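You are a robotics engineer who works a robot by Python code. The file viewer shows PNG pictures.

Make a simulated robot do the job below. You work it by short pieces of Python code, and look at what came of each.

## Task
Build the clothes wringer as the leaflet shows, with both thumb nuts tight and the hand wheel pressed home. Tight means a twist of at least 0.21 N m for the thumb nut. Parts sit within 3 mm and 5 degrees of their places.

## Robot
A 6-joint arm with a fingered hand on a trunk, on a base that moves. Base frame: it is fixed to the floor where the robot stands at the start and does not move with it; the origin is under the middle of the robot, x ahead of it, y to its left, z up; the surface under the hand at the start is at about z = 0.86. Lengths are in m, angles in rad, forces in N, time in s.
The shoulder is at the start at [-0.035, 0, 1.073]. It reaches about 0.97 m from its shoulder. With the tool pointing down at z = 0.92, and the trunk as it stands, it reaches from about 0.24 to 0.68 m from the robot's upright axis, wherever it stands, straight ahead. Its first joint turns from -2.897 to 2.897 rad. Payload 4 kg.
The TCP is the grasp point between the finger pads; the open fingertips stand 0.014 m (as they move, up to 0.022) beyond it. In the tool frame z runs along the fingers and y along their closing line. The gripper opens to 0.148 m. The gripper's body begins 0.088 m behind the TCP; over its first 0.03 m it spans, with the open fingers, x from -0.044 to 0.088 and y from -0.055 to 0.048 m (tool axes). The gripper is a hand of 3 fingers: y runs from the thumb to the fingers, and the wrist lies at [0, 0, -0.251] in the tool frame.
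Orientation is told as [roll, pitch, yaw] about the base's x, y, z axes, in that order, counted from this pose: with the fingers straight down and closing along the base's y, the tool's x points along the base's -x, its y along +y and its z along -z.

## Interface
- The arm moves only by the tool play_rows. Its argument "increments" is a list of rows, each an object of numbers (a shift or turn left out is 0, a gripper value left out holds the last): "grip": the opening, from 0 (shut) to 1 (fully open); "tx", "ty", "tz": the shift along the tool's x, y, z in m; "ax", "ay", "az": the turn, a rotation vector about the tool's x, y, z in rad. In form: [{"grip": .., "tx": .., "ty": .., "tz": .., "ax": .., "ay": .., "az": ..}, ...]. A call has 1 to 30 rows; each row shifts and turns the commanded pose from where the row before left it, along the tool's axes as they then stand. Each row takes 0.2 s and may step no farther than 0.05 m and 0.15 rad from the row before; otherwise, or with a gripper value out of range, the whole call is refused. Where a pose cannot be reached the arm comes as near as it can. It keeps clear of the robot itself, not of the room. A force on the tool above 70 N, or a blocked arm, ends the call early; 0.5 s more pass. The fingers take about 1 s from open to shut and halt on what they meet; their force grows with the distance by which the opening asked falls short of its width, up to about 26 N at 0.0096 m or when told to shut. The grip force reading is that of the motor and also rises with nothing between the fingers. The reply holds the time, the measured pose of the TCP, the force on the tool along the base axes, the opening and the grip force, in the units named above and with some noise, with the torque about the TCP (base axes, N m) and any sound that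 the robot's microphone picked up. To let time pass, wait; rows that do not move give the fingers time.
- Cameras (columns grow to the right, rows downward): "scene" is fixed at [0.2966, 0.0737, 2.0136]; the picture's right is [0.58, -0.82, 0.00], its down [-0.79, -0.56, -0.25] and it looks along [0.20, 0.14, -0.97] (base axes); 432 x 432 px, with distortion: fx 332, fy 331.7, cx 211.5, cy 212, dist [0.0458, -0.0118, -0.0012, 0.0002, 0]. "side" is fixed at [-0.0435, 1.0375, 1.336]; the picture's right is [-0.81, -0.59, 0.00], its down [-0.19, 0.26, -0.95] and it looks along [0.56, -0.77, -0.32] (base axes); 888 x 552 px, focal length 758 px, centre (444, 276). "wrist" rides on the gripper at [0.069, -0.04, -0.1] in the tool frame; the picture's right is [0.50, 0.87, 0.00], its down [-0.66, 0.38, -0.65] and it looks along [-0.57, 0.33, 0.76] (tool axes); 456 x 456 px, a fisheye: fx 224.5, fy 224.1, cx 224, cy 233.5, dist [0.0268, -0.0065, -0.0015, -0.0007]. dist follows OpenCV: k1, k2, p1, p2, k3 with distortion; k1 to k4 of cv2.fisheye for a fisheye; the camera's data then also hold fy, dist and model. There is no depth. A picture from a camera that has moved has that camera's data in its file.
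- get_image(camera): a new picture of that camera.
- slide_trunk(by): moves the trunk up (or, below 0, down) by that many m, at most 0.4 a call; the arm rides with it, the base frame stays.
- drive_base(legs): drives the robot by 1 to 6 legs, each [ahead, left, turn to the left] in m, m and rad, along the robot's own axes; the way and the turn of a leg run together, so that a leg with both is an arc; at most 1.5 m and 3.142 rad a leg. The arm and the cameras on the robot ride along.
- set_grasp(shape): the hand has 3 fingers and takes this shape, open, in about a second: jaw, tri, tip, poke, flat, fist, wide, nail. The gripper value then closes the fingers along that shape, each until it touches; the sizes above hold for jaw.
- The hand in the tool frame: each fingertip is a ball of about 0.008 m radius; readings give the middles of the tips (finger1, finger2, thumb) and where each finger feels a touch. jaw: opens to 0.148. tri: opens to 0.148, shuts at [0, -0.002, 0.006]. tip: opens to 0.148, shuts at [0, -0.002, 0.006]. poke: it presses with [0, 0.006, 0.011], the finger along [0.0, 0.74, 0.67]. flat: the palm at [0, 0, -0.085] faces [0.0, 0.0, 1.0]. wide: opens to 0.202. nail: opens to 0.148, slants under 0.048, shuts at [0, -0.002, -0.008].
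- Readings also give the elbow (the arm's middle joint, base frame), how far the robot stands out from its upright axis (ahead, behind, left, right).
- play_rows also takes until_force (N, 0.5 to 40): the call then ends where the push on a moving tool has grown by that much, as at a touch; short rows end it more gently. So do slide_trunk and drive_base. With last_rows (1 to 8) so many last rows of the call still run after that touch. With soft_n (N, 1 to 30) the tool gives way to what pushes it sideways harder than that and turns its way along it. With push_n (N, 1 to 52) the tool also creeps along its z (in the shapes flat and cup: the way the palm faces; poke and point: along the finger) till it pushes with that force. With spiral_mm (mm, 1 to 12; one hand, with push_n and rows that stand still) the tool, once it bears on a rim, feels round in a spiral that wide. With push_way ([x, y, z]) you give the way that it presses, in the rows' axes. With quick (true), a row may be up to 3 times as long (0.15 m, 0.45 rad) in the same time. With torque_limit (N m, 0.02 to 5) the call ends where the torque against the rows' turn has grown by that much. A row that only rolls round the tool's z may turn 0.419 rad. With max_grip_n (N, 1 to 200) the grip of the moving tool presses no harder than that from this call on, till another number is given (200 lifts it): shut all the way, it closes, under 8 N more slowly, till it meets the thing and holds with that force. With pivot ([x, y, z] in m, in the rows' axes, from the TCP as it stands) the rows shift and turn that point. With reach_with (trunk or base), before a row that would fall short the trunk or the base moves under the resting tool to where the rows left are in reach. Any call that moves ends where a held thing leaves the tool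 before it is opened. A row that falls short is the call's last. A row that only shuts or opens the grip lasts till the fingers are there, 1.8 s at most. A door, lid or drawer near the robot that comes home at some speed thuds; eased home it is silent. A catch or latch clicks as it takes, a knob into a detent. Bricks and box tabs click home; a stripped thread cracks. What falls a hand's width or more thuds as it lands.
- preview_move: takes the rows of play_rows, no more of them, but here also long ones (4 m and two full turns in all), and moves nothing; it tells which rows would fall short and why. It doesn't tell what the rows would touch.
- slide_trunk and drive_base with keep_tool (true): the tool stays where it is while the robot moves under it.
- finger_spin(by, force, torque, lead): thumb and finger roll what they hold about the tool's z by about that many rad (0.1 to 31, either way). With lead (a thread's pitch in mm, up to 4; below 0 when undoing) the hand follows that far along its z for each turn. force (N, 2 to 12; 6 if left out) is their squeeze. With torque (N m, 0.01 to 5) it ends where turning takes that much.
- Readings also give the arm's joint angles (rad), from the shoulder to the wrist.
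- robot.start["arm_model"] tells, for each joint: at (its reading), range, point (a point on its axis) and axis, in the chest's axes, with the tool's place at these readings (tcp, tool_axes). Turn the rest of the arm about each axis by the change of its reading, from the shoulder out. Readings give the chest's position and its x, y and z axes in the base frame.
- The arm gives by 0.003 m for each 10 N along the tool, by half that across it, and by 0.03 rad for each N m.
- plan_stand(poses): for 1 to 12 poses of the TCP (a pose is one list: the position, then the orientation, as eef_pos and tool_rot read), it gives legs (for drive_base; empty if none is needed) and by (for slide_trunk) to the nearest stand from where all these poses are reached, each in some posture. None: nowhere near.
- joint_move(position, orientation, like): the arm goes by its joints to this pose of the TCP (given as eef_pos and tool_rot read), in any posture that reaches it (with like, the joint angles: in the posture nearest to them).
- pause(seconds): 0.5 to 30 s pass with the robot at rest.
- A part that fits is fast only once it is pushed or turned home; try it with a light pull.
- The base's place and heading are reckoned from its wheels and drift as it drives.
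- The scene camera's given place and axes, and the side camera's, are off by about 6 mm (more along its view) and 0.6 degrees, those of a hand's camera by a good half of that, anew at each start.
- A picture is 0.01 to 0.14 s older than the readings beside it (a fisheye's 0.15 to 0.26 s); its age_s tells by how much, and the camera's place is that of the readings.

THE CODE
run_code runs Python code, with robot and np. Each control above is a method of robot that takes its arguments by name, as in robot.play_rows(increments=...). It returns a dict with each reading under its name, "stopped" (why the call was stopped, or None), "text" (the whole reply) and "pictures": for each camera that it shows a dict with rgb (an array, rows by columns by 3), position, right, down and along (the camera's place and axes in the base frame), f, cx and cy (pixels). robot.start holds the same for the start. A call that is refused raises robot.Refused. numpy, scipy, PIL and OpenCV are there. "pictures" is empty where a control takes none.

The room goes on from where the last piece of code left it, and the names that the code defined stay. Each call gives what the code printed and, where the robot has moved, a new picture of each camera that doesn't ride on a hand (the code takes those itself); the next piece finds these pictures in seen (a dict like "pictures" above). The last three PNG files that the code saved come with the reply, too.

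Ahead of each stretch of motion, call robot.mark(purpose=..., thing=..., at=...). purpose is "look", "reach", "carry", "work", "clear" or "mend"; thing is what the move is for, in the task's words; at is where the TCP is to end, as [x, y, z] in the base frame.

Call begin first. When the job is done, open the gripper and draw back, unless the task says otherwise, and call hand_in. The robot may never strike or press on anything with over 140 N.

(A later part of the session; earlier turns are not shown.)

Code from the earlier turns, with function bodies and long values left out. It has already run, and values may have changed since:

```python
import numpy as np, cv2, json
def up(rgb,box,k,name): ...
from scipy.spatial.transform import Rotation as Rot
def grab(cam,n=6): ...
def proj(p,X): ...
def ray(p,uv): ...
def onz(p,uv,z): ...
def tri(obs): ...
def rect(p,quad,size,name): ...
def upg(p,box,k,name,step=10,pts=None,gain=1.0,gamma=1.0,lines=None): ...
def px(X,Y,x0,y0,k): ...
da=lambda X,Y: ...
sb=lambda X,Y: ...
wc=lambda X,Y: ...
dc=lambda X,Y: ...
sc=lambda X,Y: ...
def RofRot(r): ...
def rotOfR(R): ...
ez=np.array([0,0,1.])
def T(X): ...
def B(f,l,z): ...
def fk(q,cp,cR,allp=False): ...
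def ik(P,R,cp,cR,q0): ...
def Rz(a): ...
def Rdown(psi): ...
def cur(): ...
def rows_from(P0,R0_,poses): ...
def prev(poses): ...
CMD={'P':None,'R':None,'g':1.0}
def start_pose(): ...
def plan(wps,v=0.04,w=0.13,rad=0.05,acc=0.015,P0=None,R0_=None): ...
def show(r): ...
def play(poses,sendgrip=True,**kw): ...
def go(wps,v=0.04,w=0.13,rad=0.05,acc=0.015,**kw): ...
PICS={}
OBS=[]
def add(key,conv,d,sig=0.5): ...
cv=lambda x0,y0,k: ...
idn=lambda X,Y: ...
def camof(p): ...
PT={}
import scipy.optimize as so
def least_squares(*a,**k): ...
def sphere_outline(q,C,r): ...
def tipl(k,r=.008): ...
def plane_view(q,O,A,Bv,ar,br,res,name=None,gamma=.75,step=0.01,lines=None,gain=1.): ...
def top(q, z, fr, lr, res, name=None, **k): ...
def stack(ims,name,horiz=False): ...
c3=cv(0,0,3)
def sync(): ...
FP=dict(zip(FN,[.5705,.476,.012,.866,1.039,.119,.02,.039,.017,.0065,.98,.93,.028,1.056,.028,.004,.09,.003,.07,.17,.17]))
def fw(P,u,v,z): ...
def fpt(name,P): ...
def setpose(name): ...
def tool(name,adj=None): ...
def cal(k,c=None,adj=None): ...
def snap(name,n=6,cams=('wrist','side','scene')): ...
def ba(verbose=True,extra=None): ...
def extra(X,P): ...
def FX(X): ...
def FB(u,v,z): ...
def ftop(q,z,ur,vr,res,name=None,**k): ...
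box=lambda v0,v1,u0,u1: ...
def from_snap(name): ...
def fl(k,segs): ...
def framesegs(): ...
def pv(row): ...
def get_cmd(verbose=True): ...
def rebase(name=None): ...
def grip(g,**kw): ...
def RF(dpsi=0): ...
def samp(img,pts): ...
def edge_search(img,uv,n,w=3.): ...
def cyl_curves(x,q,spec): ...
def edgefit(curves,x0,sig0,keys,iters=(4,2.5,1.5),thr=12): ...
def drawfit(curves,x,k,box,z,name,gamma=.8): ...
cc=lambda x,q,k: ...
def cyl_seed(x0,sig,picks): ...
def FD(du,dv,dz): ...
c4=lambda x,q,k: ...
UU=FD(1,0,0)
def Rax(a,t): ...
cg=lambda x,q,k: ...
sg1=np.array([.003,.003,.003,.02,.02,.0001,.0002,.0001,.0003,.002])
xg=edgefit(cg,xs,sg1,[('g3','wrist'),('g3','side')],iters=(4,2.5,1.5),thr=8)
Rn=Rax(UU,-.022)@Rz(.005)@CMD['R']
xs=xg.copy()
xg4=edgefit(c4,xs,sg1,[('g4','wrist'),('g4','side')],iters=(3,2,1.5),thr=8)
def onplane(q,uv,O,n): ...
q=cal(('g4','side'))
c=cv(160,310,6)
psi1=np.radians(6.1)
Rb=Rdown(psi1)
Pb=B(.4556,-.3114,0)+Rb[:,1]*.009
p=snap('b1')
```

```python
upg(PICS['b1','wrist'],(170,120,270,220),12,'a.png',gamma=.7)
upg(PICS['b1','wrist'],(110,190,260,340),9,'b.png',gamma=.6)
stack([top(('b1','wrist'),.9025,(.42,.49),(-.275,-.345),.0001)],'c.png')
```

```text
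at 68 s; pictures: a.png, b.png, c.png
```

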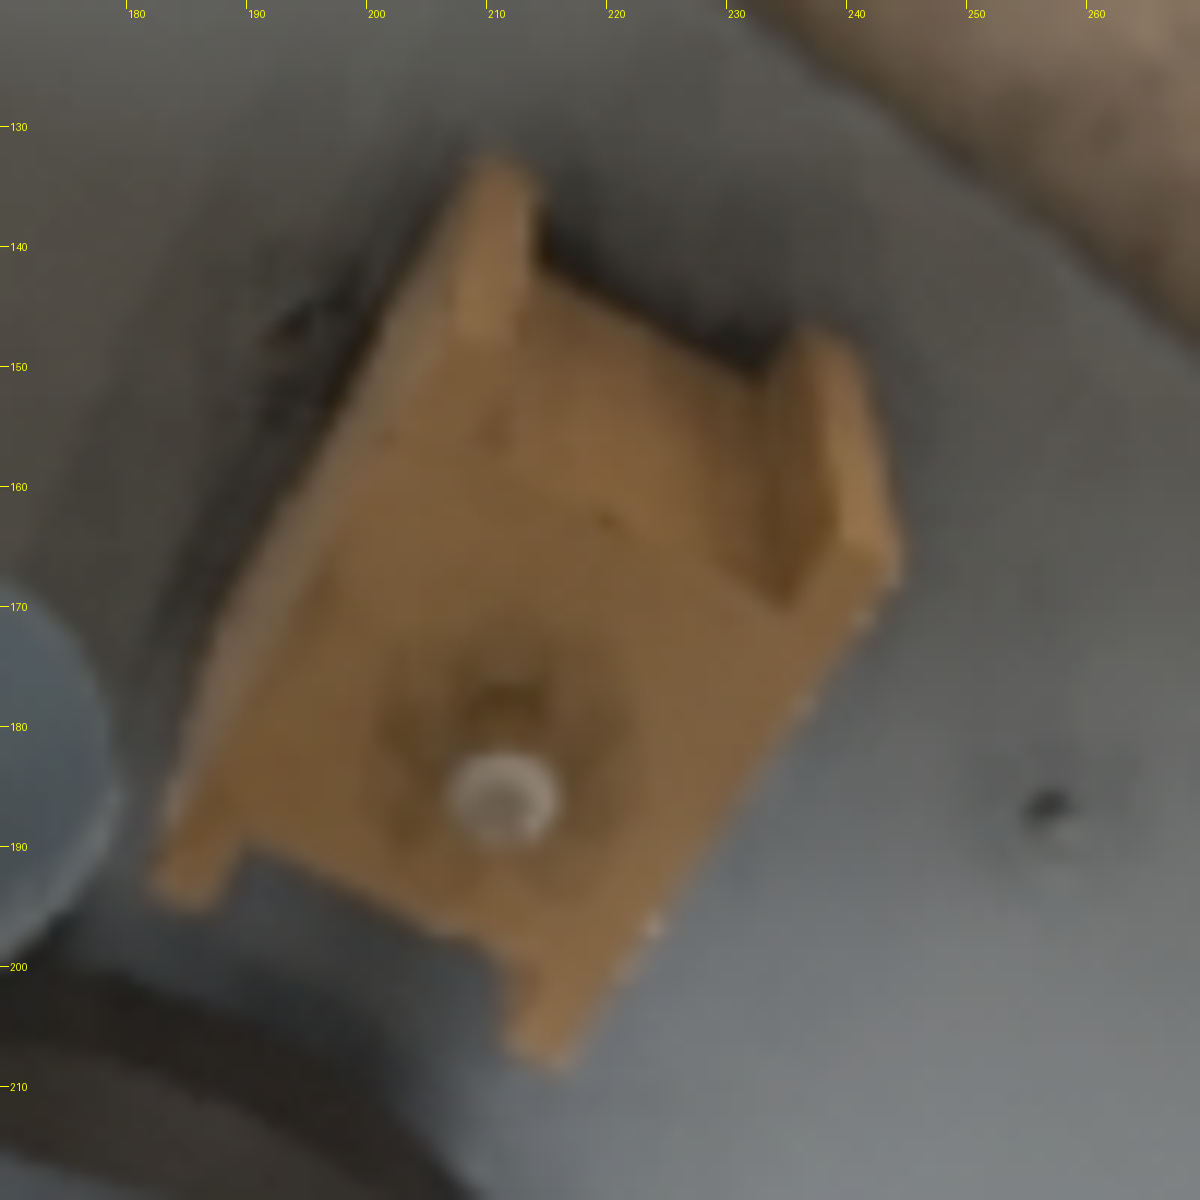

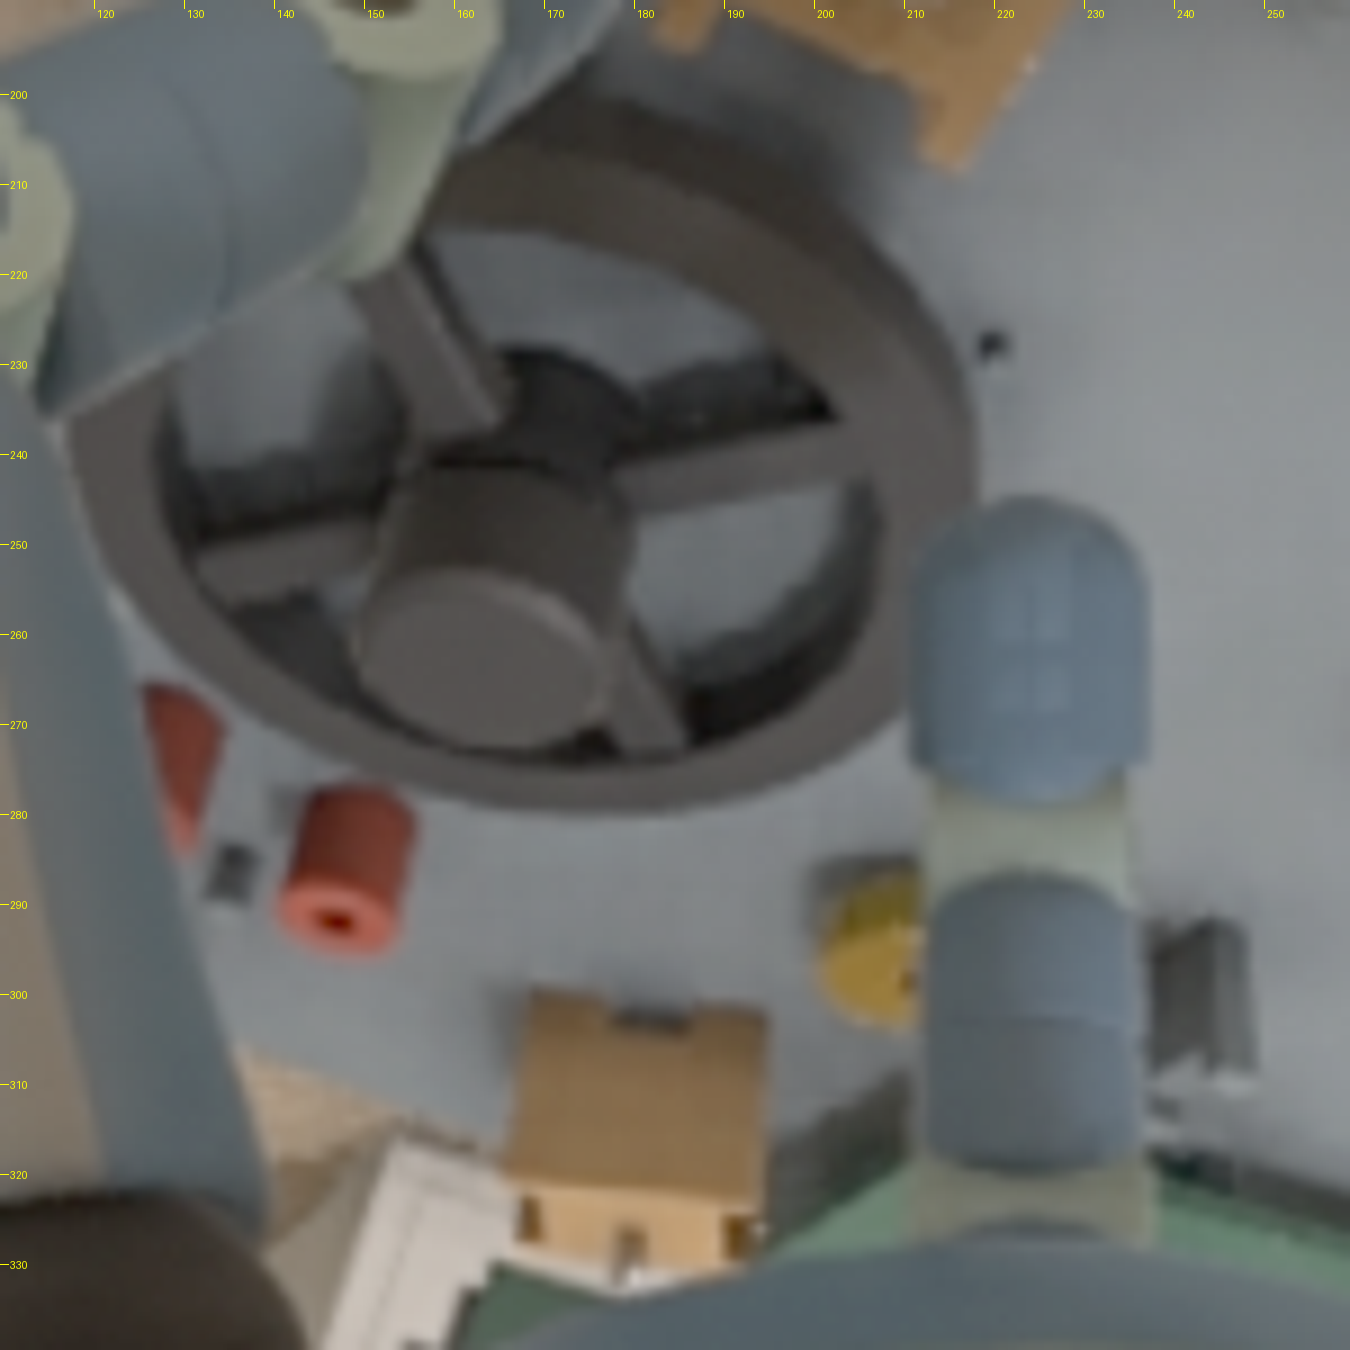

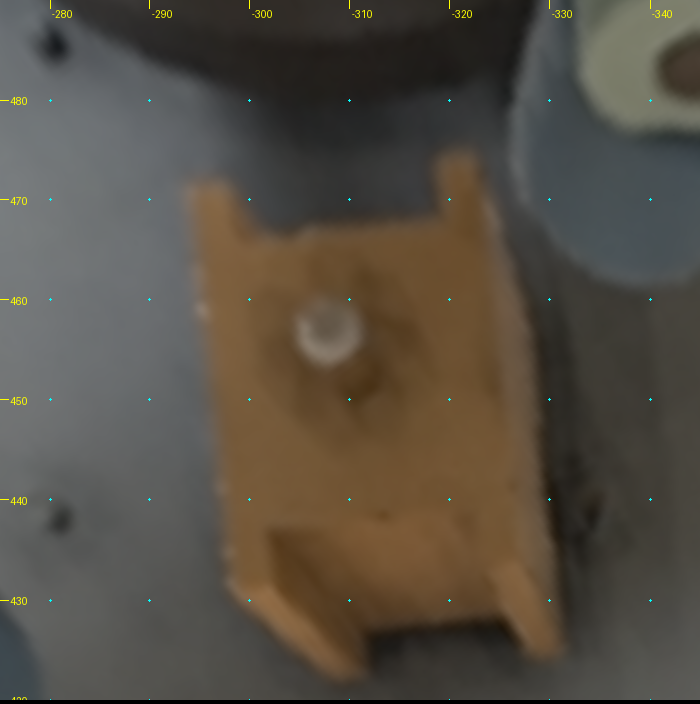

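```python
k=('b1','wrist')
add(k,cv(170,120,12),{'blk1_pin':(502,806),'peg1':(1049,806)},.6)
add(k,cv(110,190,9),{'red1':(337,921),'wheel':(482,660),'blk2_pin':(630,1280),'leaf_BR':(398,1140)},.6)
add(k,c3,{'mat_RF':(528,259),'mat_LF':(1227,855),'holeL':(892,1005),'F:-pw,-pr,zb':(1200,969),'F:-W,-a-t,zb':(1179,995),'F:W,-a-t,zb':(1112,1034)},.7)
OBS[:]=[o for o in OBS if not(o[0]==k and o[1]=='holeL')]
ba(verbose=['blk','red','nut','wheel','hole','bar','peg','mat'],extra=extra)
print(T(tool('b1')[0]))
stack([top(('b1','wrist'),z,(.42,.49),(-.275,-.345),.0001) for z in (.9005,.8625)],'c.png',horiz=True)
f,l,z=T(PT['blk1_pin'])
A=Rdown(psi1);plane_view(('b1','side'),B(f,l,0)+A[:,1]*.015,A[:,0],ez,(-.04,.04),(.92,.85),.0001,'a.png')
```

```text
rms 0.76
wrist [ 1.6 -0.8 -2.8 -6.5 -2.   2.8] sd [0.4 1.7 2.  1.1 1.  1.1]
side [ 9.7  5.1  0.8 -4.1 -6.4 -1.2] sd [1.1 2.5 1.7 0.9 1.  1.1]
scene [-5.8  2.8  6.9  3.2 -4.  -6.4] sd [4.2 3.7 2.8 3.2 3.4 1.2]
cf=567.9(0.5) cl=477.2(0.6) yaw=19.0(1.1) zb=868.1(2.6) zt=1039.3(2.5) a=118.1(0.3) t=19.2(0.2) W=39.5(0.2) w1=15.8(0.1) w2=6.6(0.1) zs=980.4(2.6) z0=926.4(2.6) sf=28.1(0.3) zst=1058.2(2.6) ri=29.8(0.4) rw=3.8(0.7) rl=89.0(0.4) rh=4.4(0.6) pw=73.4(0.5) pl=167.1(2.0) pr=167.9(0.8)
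bar_LB [0.7283 0.1026 0.8802] [1.  0.8 2.7]
bar_LF [0.6472 0.1021 0.8791] [1.3 1.4 3.4]
bar_RB [ 0.7278 -0.1774  0.8817] [2.4 1.4 3.2]
bar_RF [ 0.6487 -0.1772  0.8781] [1.8 1.4 3.2]
blk1_pin [ 0.4546 -0.3107  0.9099] [0.6 0.6 2.6]
blk2_pin [ 0.6799 -0.2194  0.9099] [0.9 0.7 2.6]
holeL [0.6584 0.0901 0.8821] [0.7 0.7 2.6]
holeR [ 0.7156 -0.1654  0.8824] [1.5 1.  2.9]
mat_LB [0.7374 0.1263 0.8599] [1.3 1.2 2.9]
mat_LF [0.4176 0.1258 0.8587] [0.8 1.  2.6]
mat_RF [ 0.4183 -0.3717  0.8627] [0.7 0.8 2.8]
nut1 [ 0.6145 -0.2076  0.8787] [1.  0.8 2.7]
nut2 [ 0.6958 -0.3146  0.8781] [1.6 1.6 2.9]
peg1 [ 0.4525 -0.264   0.8646] [0.6 0.7 2.6]
red1 [ 0.6494 -0.2877  0.8827] [0.8 0.7 2.7]
red2 [ 0.6467 -0.323   0.8826] [1.3 1.6 2.8]
wheel [ 0.5592 -0.3002  0.9003] [1.  0.8 2.7]
  big ('c3', 'side') T:cam [-0.2  1.4]
  big ('c3', 'wrist') F:-W,-a-t,zt [-0.2  1.2]
  big ('g2', 'wrist') bar_LF [-1.2 -0.3]
  big ('s1', 'wrist') bar_RF [ 0.1 -1.5]
  big ('t3', 'side') T:cam [0.  1.2]
  big ('t4', 'wrist') F:-W,a,zt [-1.3  0.2]
  big ('t4', 'wrist') blk2_pin [-0.3 -1.6]
  big ('t7', 'wrist') F:-w2,-a-t,z0 [-1.3 -0.4]
[ 0.4558 -0.3008  0.9442]
at 68 s; pictures: c.png, a.png
```

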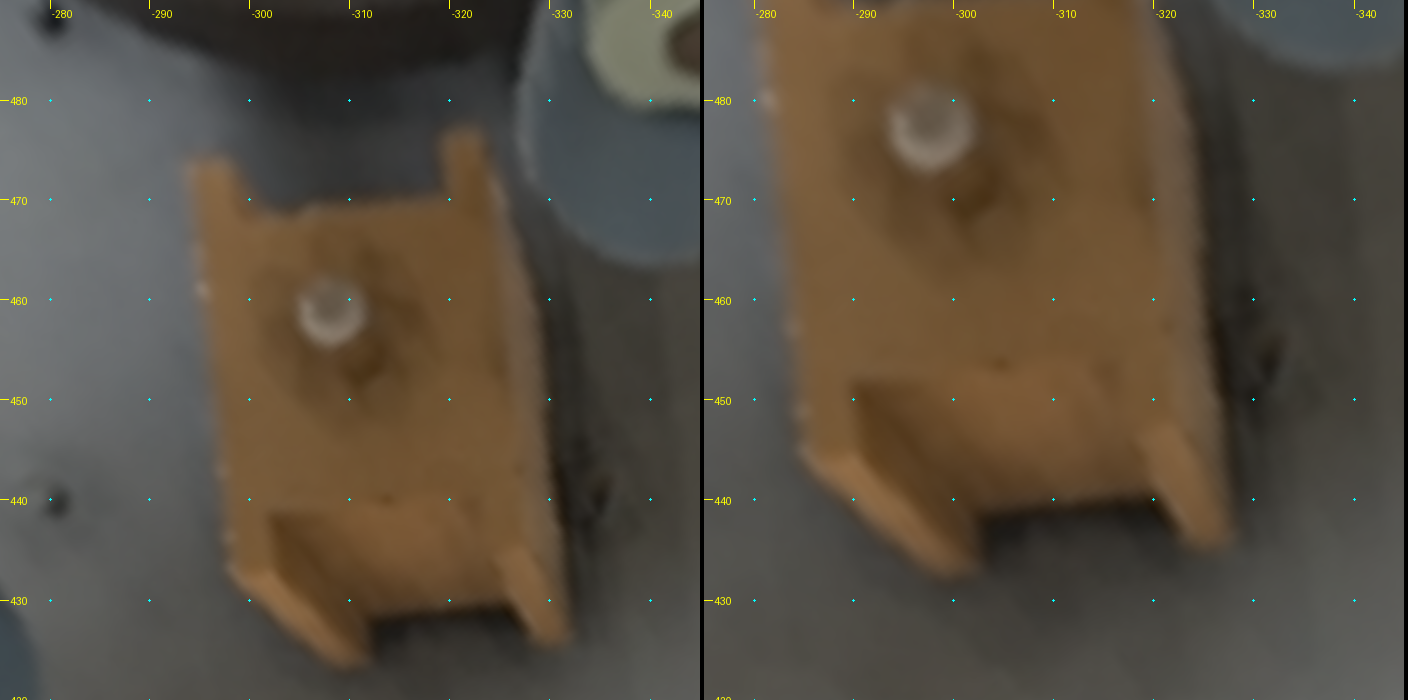

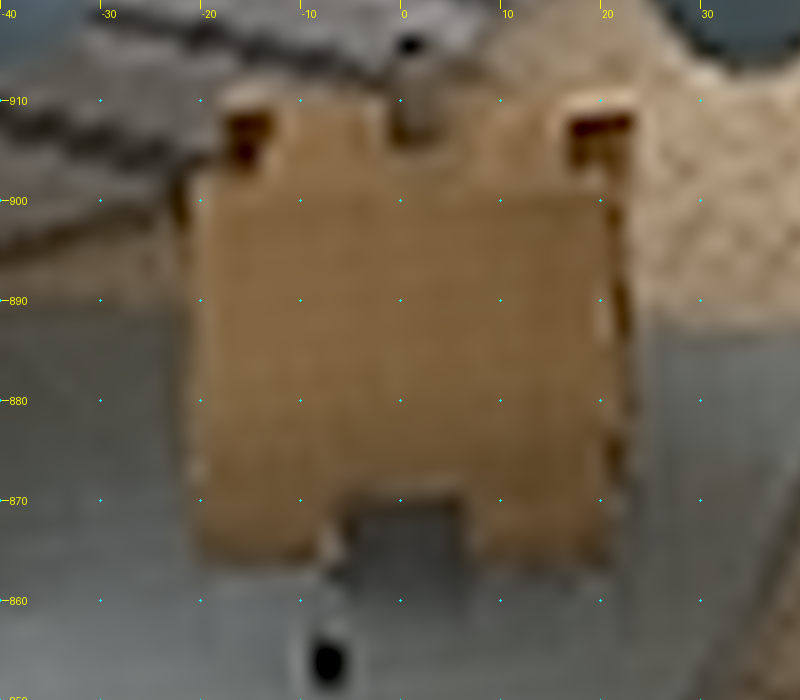

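```python
Rb=Rdown(np.radians(6.0))
r=go([(B(.4535,-.3028,.93),Rb,None),(B(.4535,-.3028,.903),Rb,None)],v=.012,acc=.008,rad=.005)
if not r['stopped']: grip(0.1,max_grip_n=12)
p=snap('b2');rebase('b2')
upg(p,(120,110,330,330),6,'c.png',step=20,gamma=.7)
upg(PICS['b2','side'],(560,220,640,300),12,'b.png',gamma=.7)
```

```text
t 69.0 stopped None TCP(flz) [ 0.4532 -0.302   0.9012] rot [-0.06  0.    6.09] F(flz) [0.5 0.1 0. ] M [0.019 0.037 0.01 ]
   opening: 0.0615 | grasp_force: 0.1 | fingertips: [[0.0348, 0.0193, 0.0058], [-0.0341, 0.0202, 0.0061], [0.0003, -0.04, 0.0069]] | joint angles: [0.937, 0.45, 0.0, 1.81, 0.188, 0.789, -2.773] | joints allow a turn about the tool's z of: [5.76, -0.175] | trunk [-0.225, 0.092]
t 70.3 stopped None TCP(flz) [ 0.4532 -0.3021  0.9013] rot [-0.06  0.    6.09] F(flz) [-0.   0.3  0.2] M [-0.01   0.002  0.   ]
   mean force: [0.13, 0.0, 0.24] | opening: 0.0339 | grasp_force: 8.7 | fingertips: [[0.014, 0.0088, 0.002], [-0.0181, 0.0138, 0.004], [0.0001, -0.0227, 0.0057]] | touch: [[0.0093, 0.0063, 0.0026], [-0.0155, 0.0088, 0.0037], [-0.002, -0.0185, 0.0046]] | joint angles: [0.937, 0.449, 0.0, 1.81, 0.188, 0.789, -2.772] | joints allow a turn about the tool's z of: [5.76, -0.175] | trunk [-0.225, 0.092]
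b2 pose [ 0.4534 -0.3021  0.9013] [-0.06  0.04  6.12]
cmd [ 0.4535 -0.3033  0.9032] [-0.    0.    6.01] fit 0.0009
  measured-commanded [-0.2  1.2 -1.8] [-0.07  0.03  0.11]
at 70 s; pictures: scene, side, c.png, b.png
```

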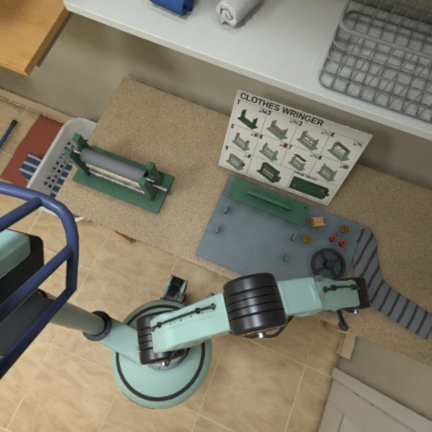

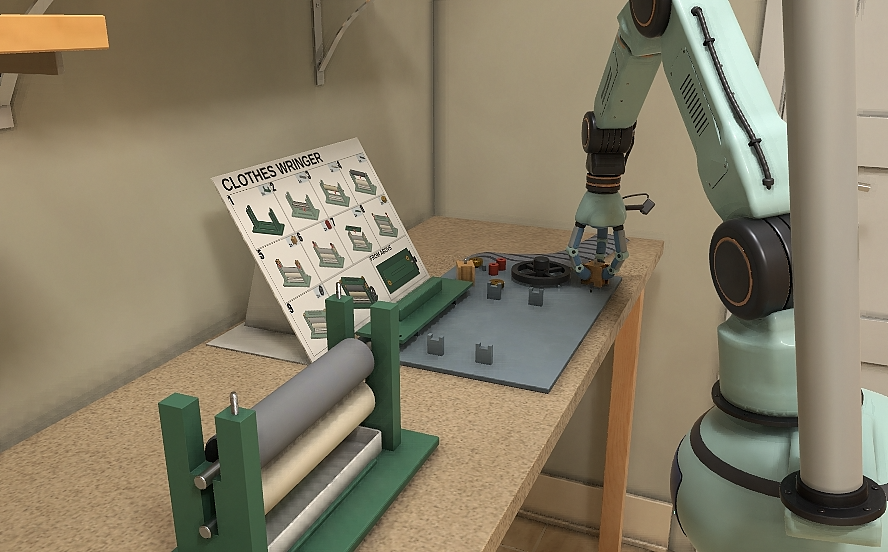

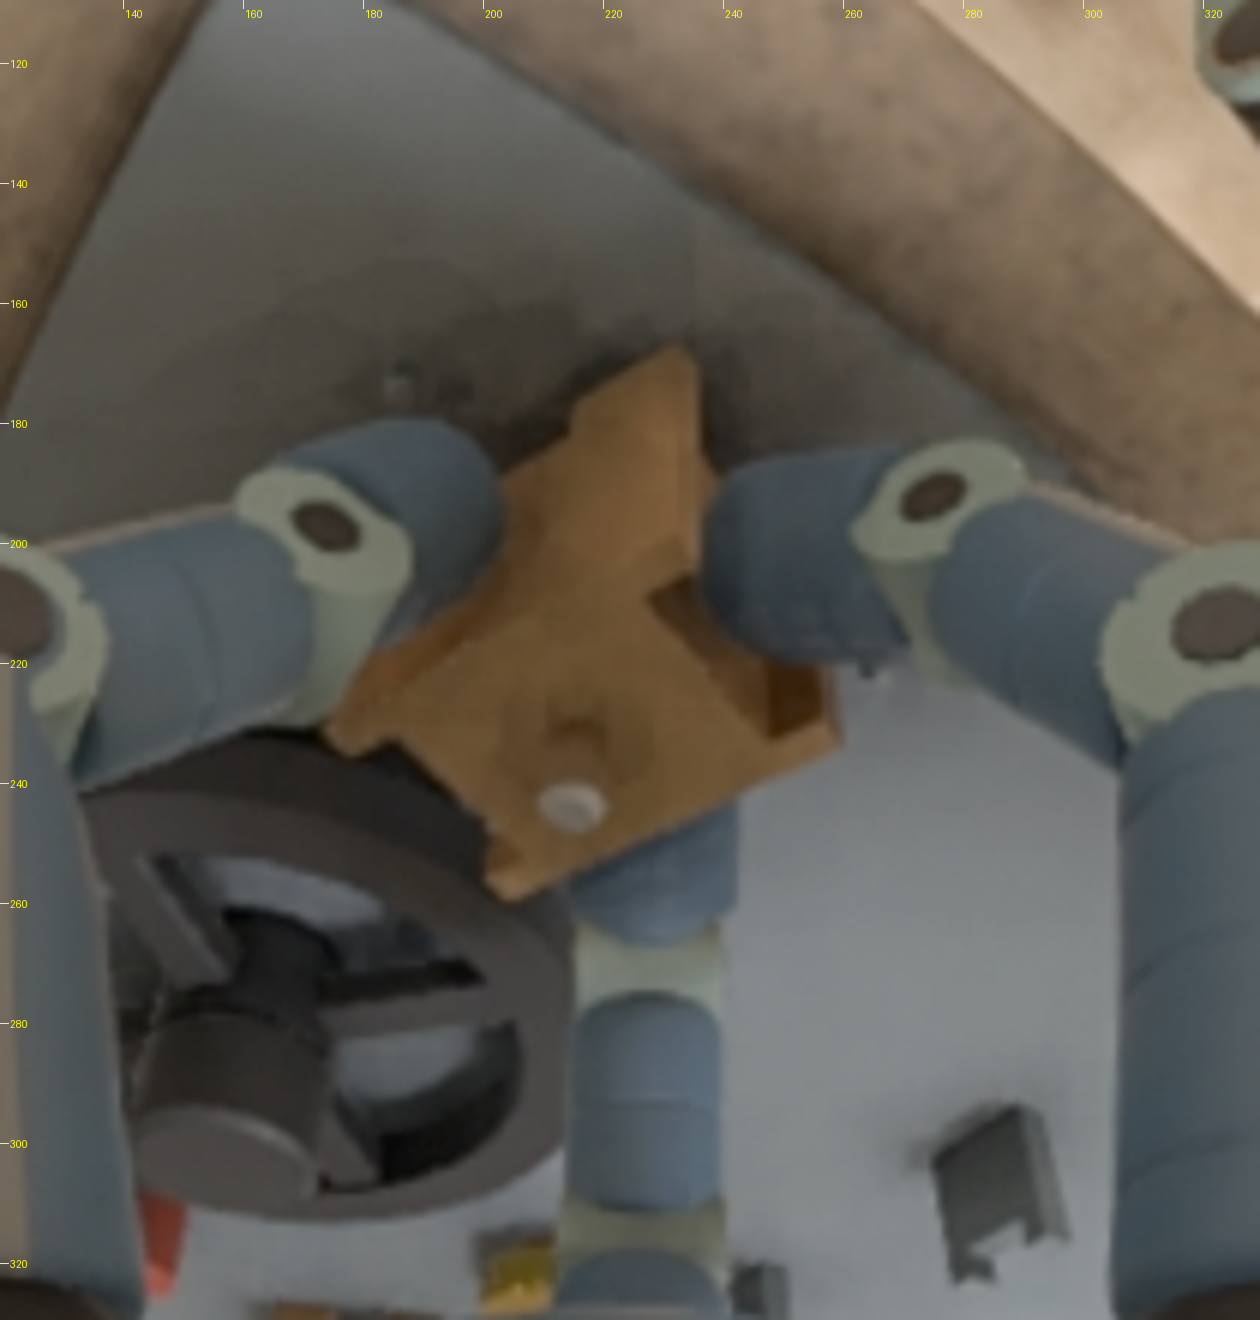

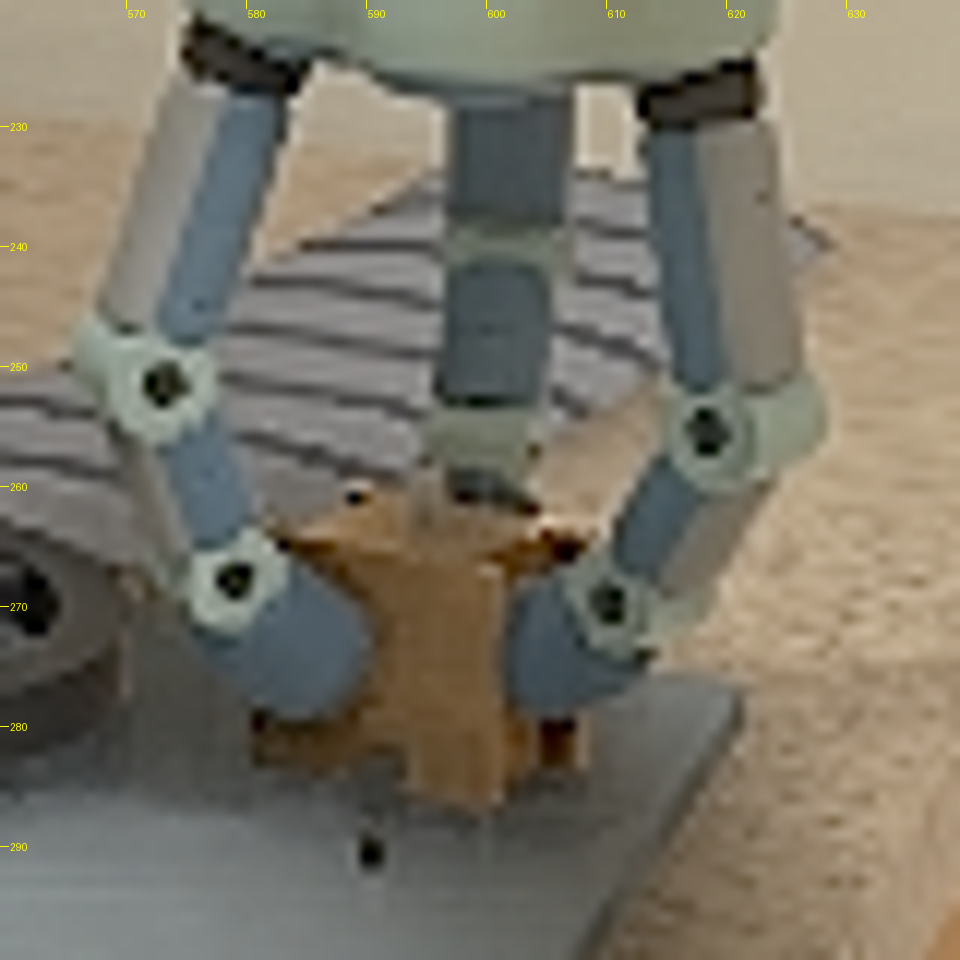

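```python
BH=.0375
def pnp(obs,x0,sig=(.01,.01,.01,.3,.3,1),show_=True):
    """obs: (key, conv, {model point (mm): picked}) ; pose of the part in the tool frame"""
    Z=[(cal(k),np.array(list(d.keys()),float)/1000,np.array([c(*v) for v in d.values()])) for k,c,d in obs]
    def res(x):
        R=Rot.from_euler('xyz',x[3:]).as_matrix()
        return np.concatenate([(proj(q,q['tcp']+(M@R.T+x[:3])@q['R'].T)-uv).ravel()/.6 for q,M,uv in Z]+[(x-x0)/np.array(sig)])
    o=so.least_squares(res,x0,loss='soft_l1',x_scale=np.array(sig));sd=np.sqrt(np.diag(np.linalg.inv(o.jac.T@o.jac)))
    if show_: print('pos',(o.x[:3]*1000).round(1),'deg',np.degrees(o.x[3:]).round(1),'sd',(sd[:3]*1000).round(1),np.degrees(sd[3:]).round(1),'\n res',(o.fun[:-6]*.6).round(1))
    return o.x
def blk_edges():
    a,b,c,d=.021,.0143,.015,.0102
    pr=[(a,b),(a,d),(c,d),(c,-d),(a,-d),(a,-b),(-a,-b),(-a,-d),(-c,-d),(-c,d),(-a,d),(-a,b),(a,b)]
    E=[np.array([(x,y,z) for x,y in pr]) for z in (0,BH)]+[np.array([(x,y,0),(x,y,BH)]) for x,y in pr[:-1]]
    t=np.linspace(0,2*np.pi,17);E+=[np.stack([.003*np.cos(t),.003*np.sin(t),0*t+z],1) for z in (0,-.009)]
    E+=[np.array([(-.0065,y,BH),(-.0065,y,BH-.006),(.0065,y,BH-.006),(.0065,y,BH)]) for y in (b,-b)]
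    return E
def part_lines(k,x,E):
    q=cal(k);R=Rot.from_euler('xyz',x[3:]).as_matrix();return [proj(q,q['tcp']+(e@R.T+x[:3])@q['R'].T) for e in E]
xb=pnp([(('b2','wrist'),cv(120,110,6),{(21,14.3,0):(843,745),(15,10.2,0):(768,742),(15,-10.2,0):(645,598),(-21,-14.3,0):(323,732),(-21,-10.2,0):(352,759),(-15,-10.2,0):(392,740),(-21,14.3,0):(512,904),(-21,10.2,0):(484,877),(0,0,-9):(573,808),(21,-14.3,37.5):(678,338)})],np.array([0,0,0,0,0,.5]))
upg(PICS['b2','wrist'],(160,150,280,280),9,'c.png',step=20,gamma=.7,lines=part_lines(('b2','wrist'),xb,blk_edges()))
upg(PICS['b2','side'],(570,250,620,295),18,'b.png',gamma=.7,lines=part_lines(('b2','side'),xb,blk_edges()))
```

```text
pos [-3.4 -1.8 -4.4] deg [-0.2  3.6 23.9] sd [0.5 0.3 0.7] [0.9 0.7 0.6] 
 res [ 0.4 -0.5  0.2 -0.1 -0.2  0.1 -0.   1.  -0.1  0.6  0.4 -0.3 -0.7 -1.
 -0.2  0.1 -0.2 -0.2  0.6  0.3]
at 70 s; pictures: c.png, b.png
```

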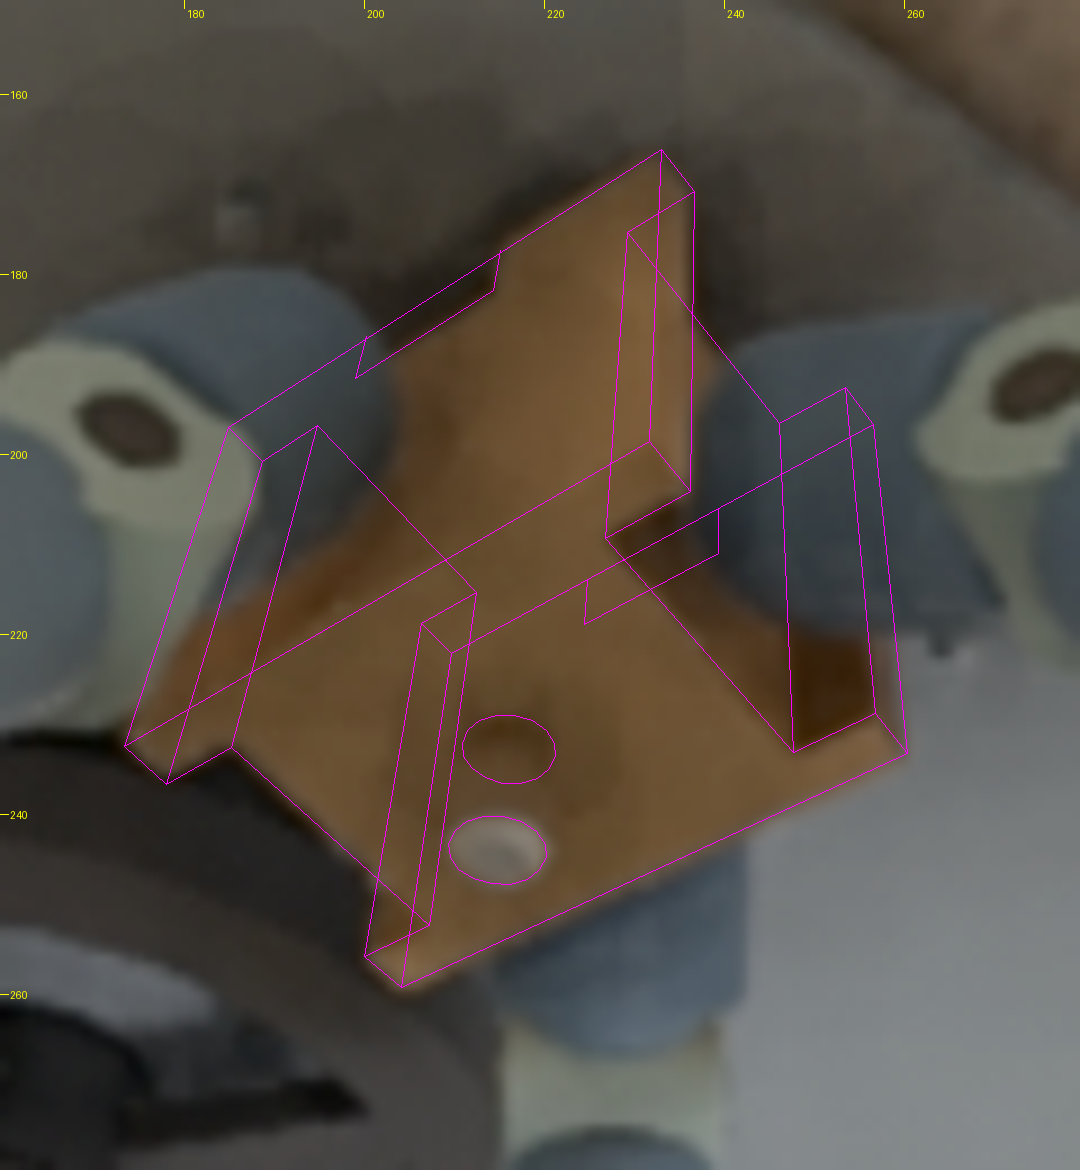

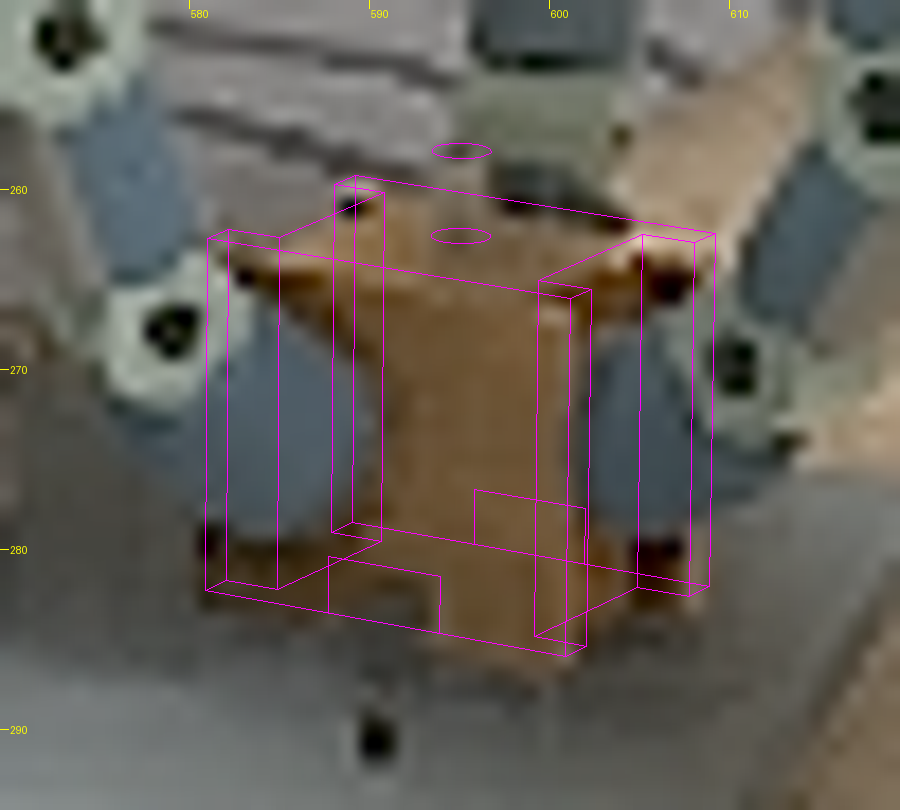

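```python
VC=FP['a']+FP['t']/2
def Rpart(du):  # part axes (x, y, z down) with x along du*u
    X=UU*du;Z=-ez;return np.stack([X,np.cross(Z,X),Z],1)
def tcp_for(x,Pw,Rw):
    R=Rw@Rot.from_euler('xyz',x[3:]).as_matrix().T;return Pw-R@x[:3],R
UU=FD(1,0,0);VV=FD(0,1,0)
xb[2]=-.0035;xb[4]=np.radians(2.5)
Pt,Rt=tcp_for(xb,FB(0,-VC,1.047+BH),Rpart(-1))
robot.mark(purpose='carry',thing='bearing block',at=list(Pt-.02*ez))
r=go([(B(.4535,-.3033,1.0),Rb,None),(B(.53,.1,1.115),Rdown(.3),None),(Pt+.035*ez,Rt,None),(Pt,Rt,None)],v=.045,rad=.05,acc=.009)
p=snap('b3');rebase('b3');print(FX(tool('b3')[0]))
upg(p,(120,90,340,330),6,'c.png',step=20,gamma=.7,lines=part_lines(('b3','wrist'),xb,blk_edges()))
upg(PICS['b3','side'],(310,210,420,330),11,'b.png',gamma=.7)
```

```text
t 75.4 stopped None TCP(flz) [0.5655 0.3504 1.0821] rot [-1.2  -2.23 25.  ] F(flz) [ 0.1 -0.7  0.3] M [-0.041 -0.001  0.01 ]
   opening: 0.0317 | grasp_force: 12.3 | fingertips: [[0.0138, 0.0072, 0.0015], [-0.0189, 0.011, 0.0058], [0.0004, -0.0237, 0.0055]] | touch: [[0.0078, 0.0025, 0.003], [-0.0178, 0.0068, 0.0053], [-0.0035, -0.0195, 0.0058]] | joint angles: [-0.663, 0.124, 0.0, 1.691, -0.145, 1.164, -1.328] | joints allow a turn about the tool's z of: [4.189, -1.571] | trunk [-0.225, 0.092]
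b3 pose [0.566  0.3504 1.0823] [-1.24 -2.21 24.92]
cmd [0.5668 0.3504 1.0803] [-1.21 -2.2  25.  ] fit 0.0011
  measured-commanded [-0.8 -0.   2. ] [-0.02 -0.03 -0.08]
[-0.0043 -0.1268  1.0823]
at 75 s; pictures: scene, side, c.png, b.png
```

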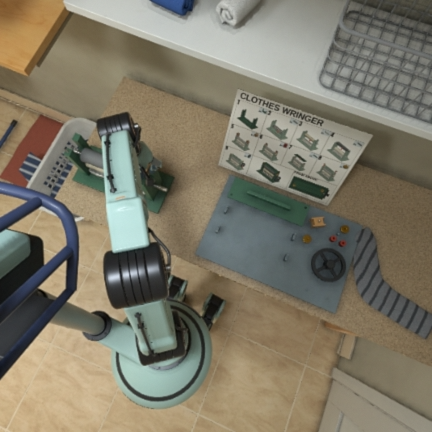

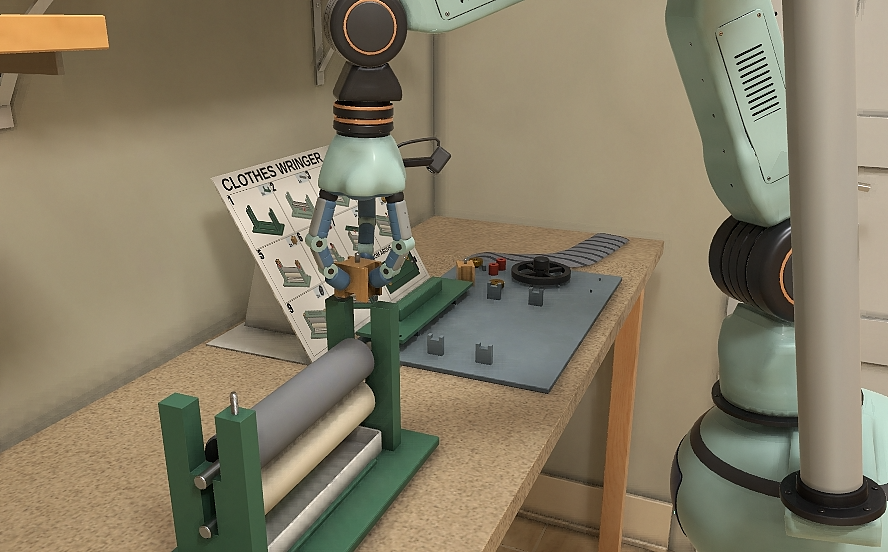

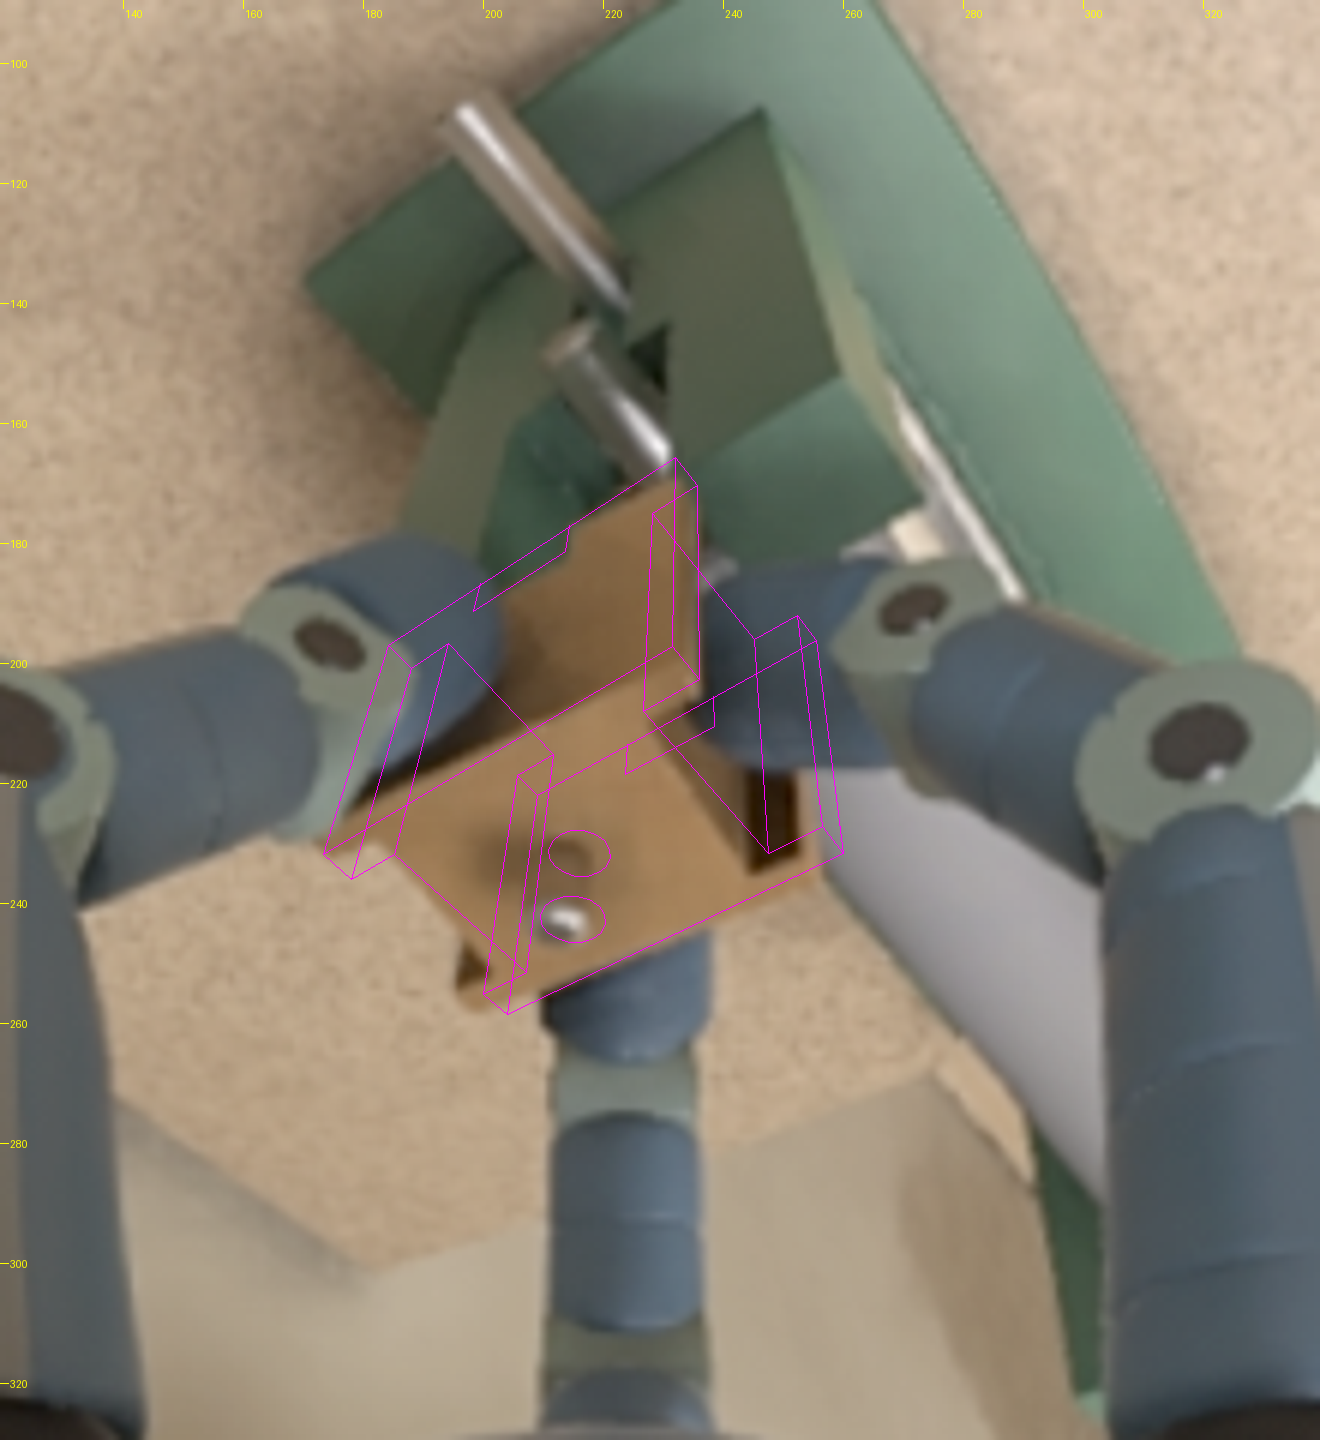

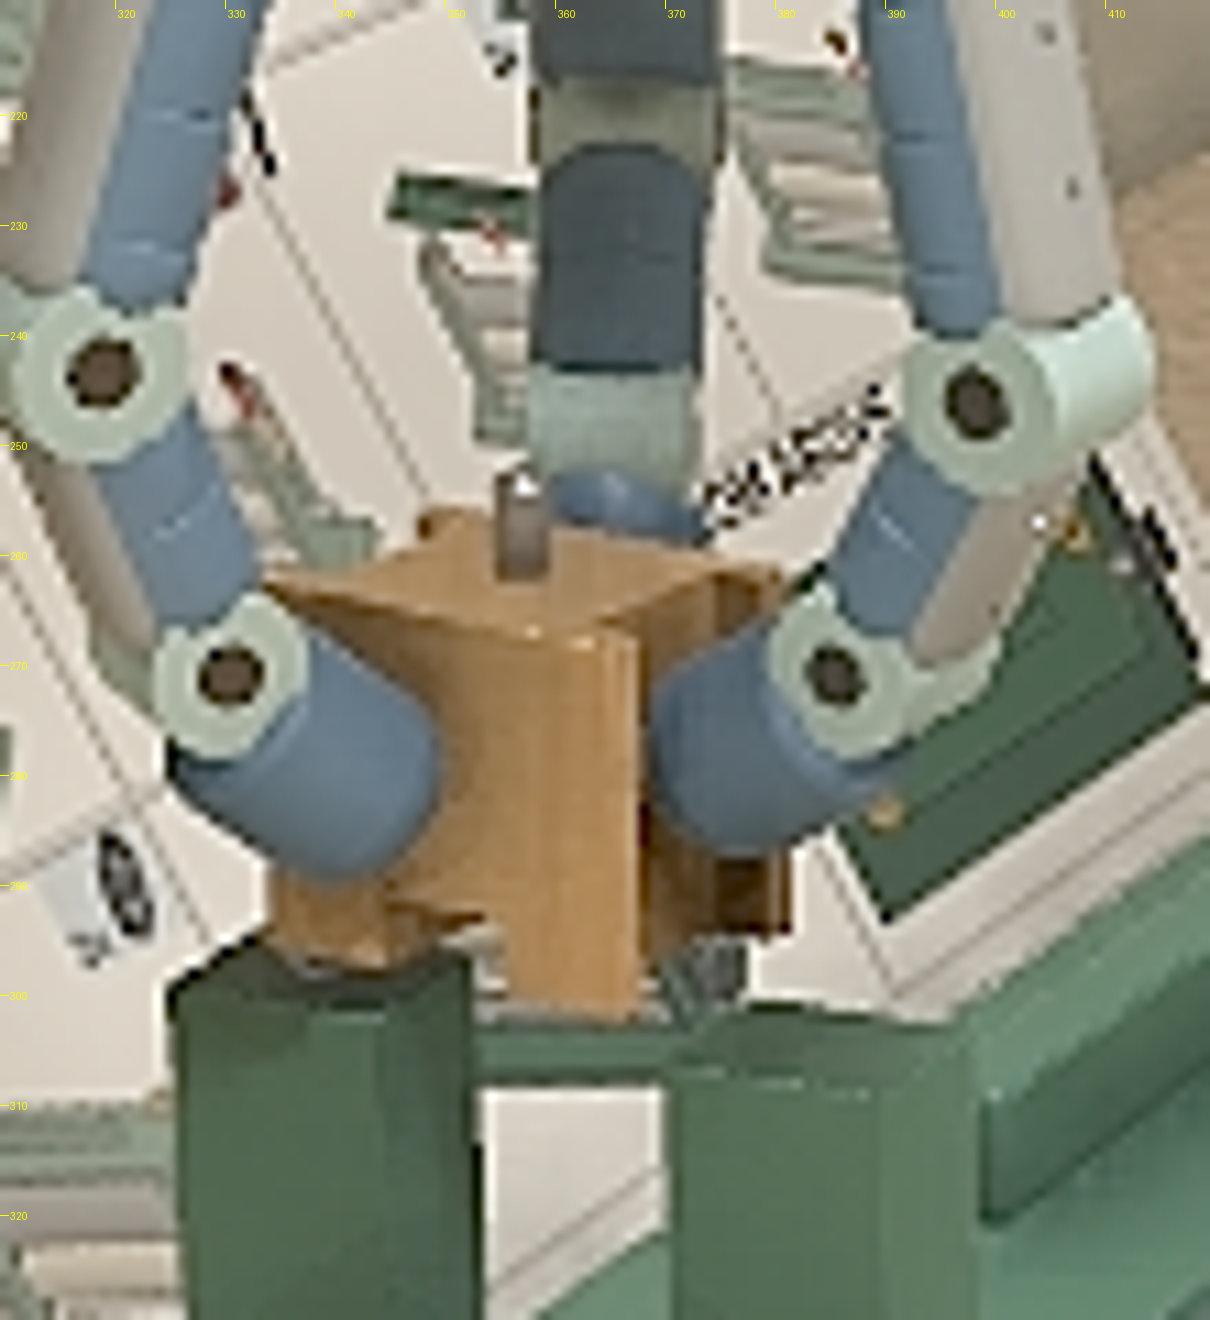

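```python
upg(PICS['b3','wrist'],(165,140,285,270),10,'c.png',step=20,gamma=.7)
```

```text
at 75 s; pictures: c.png
```

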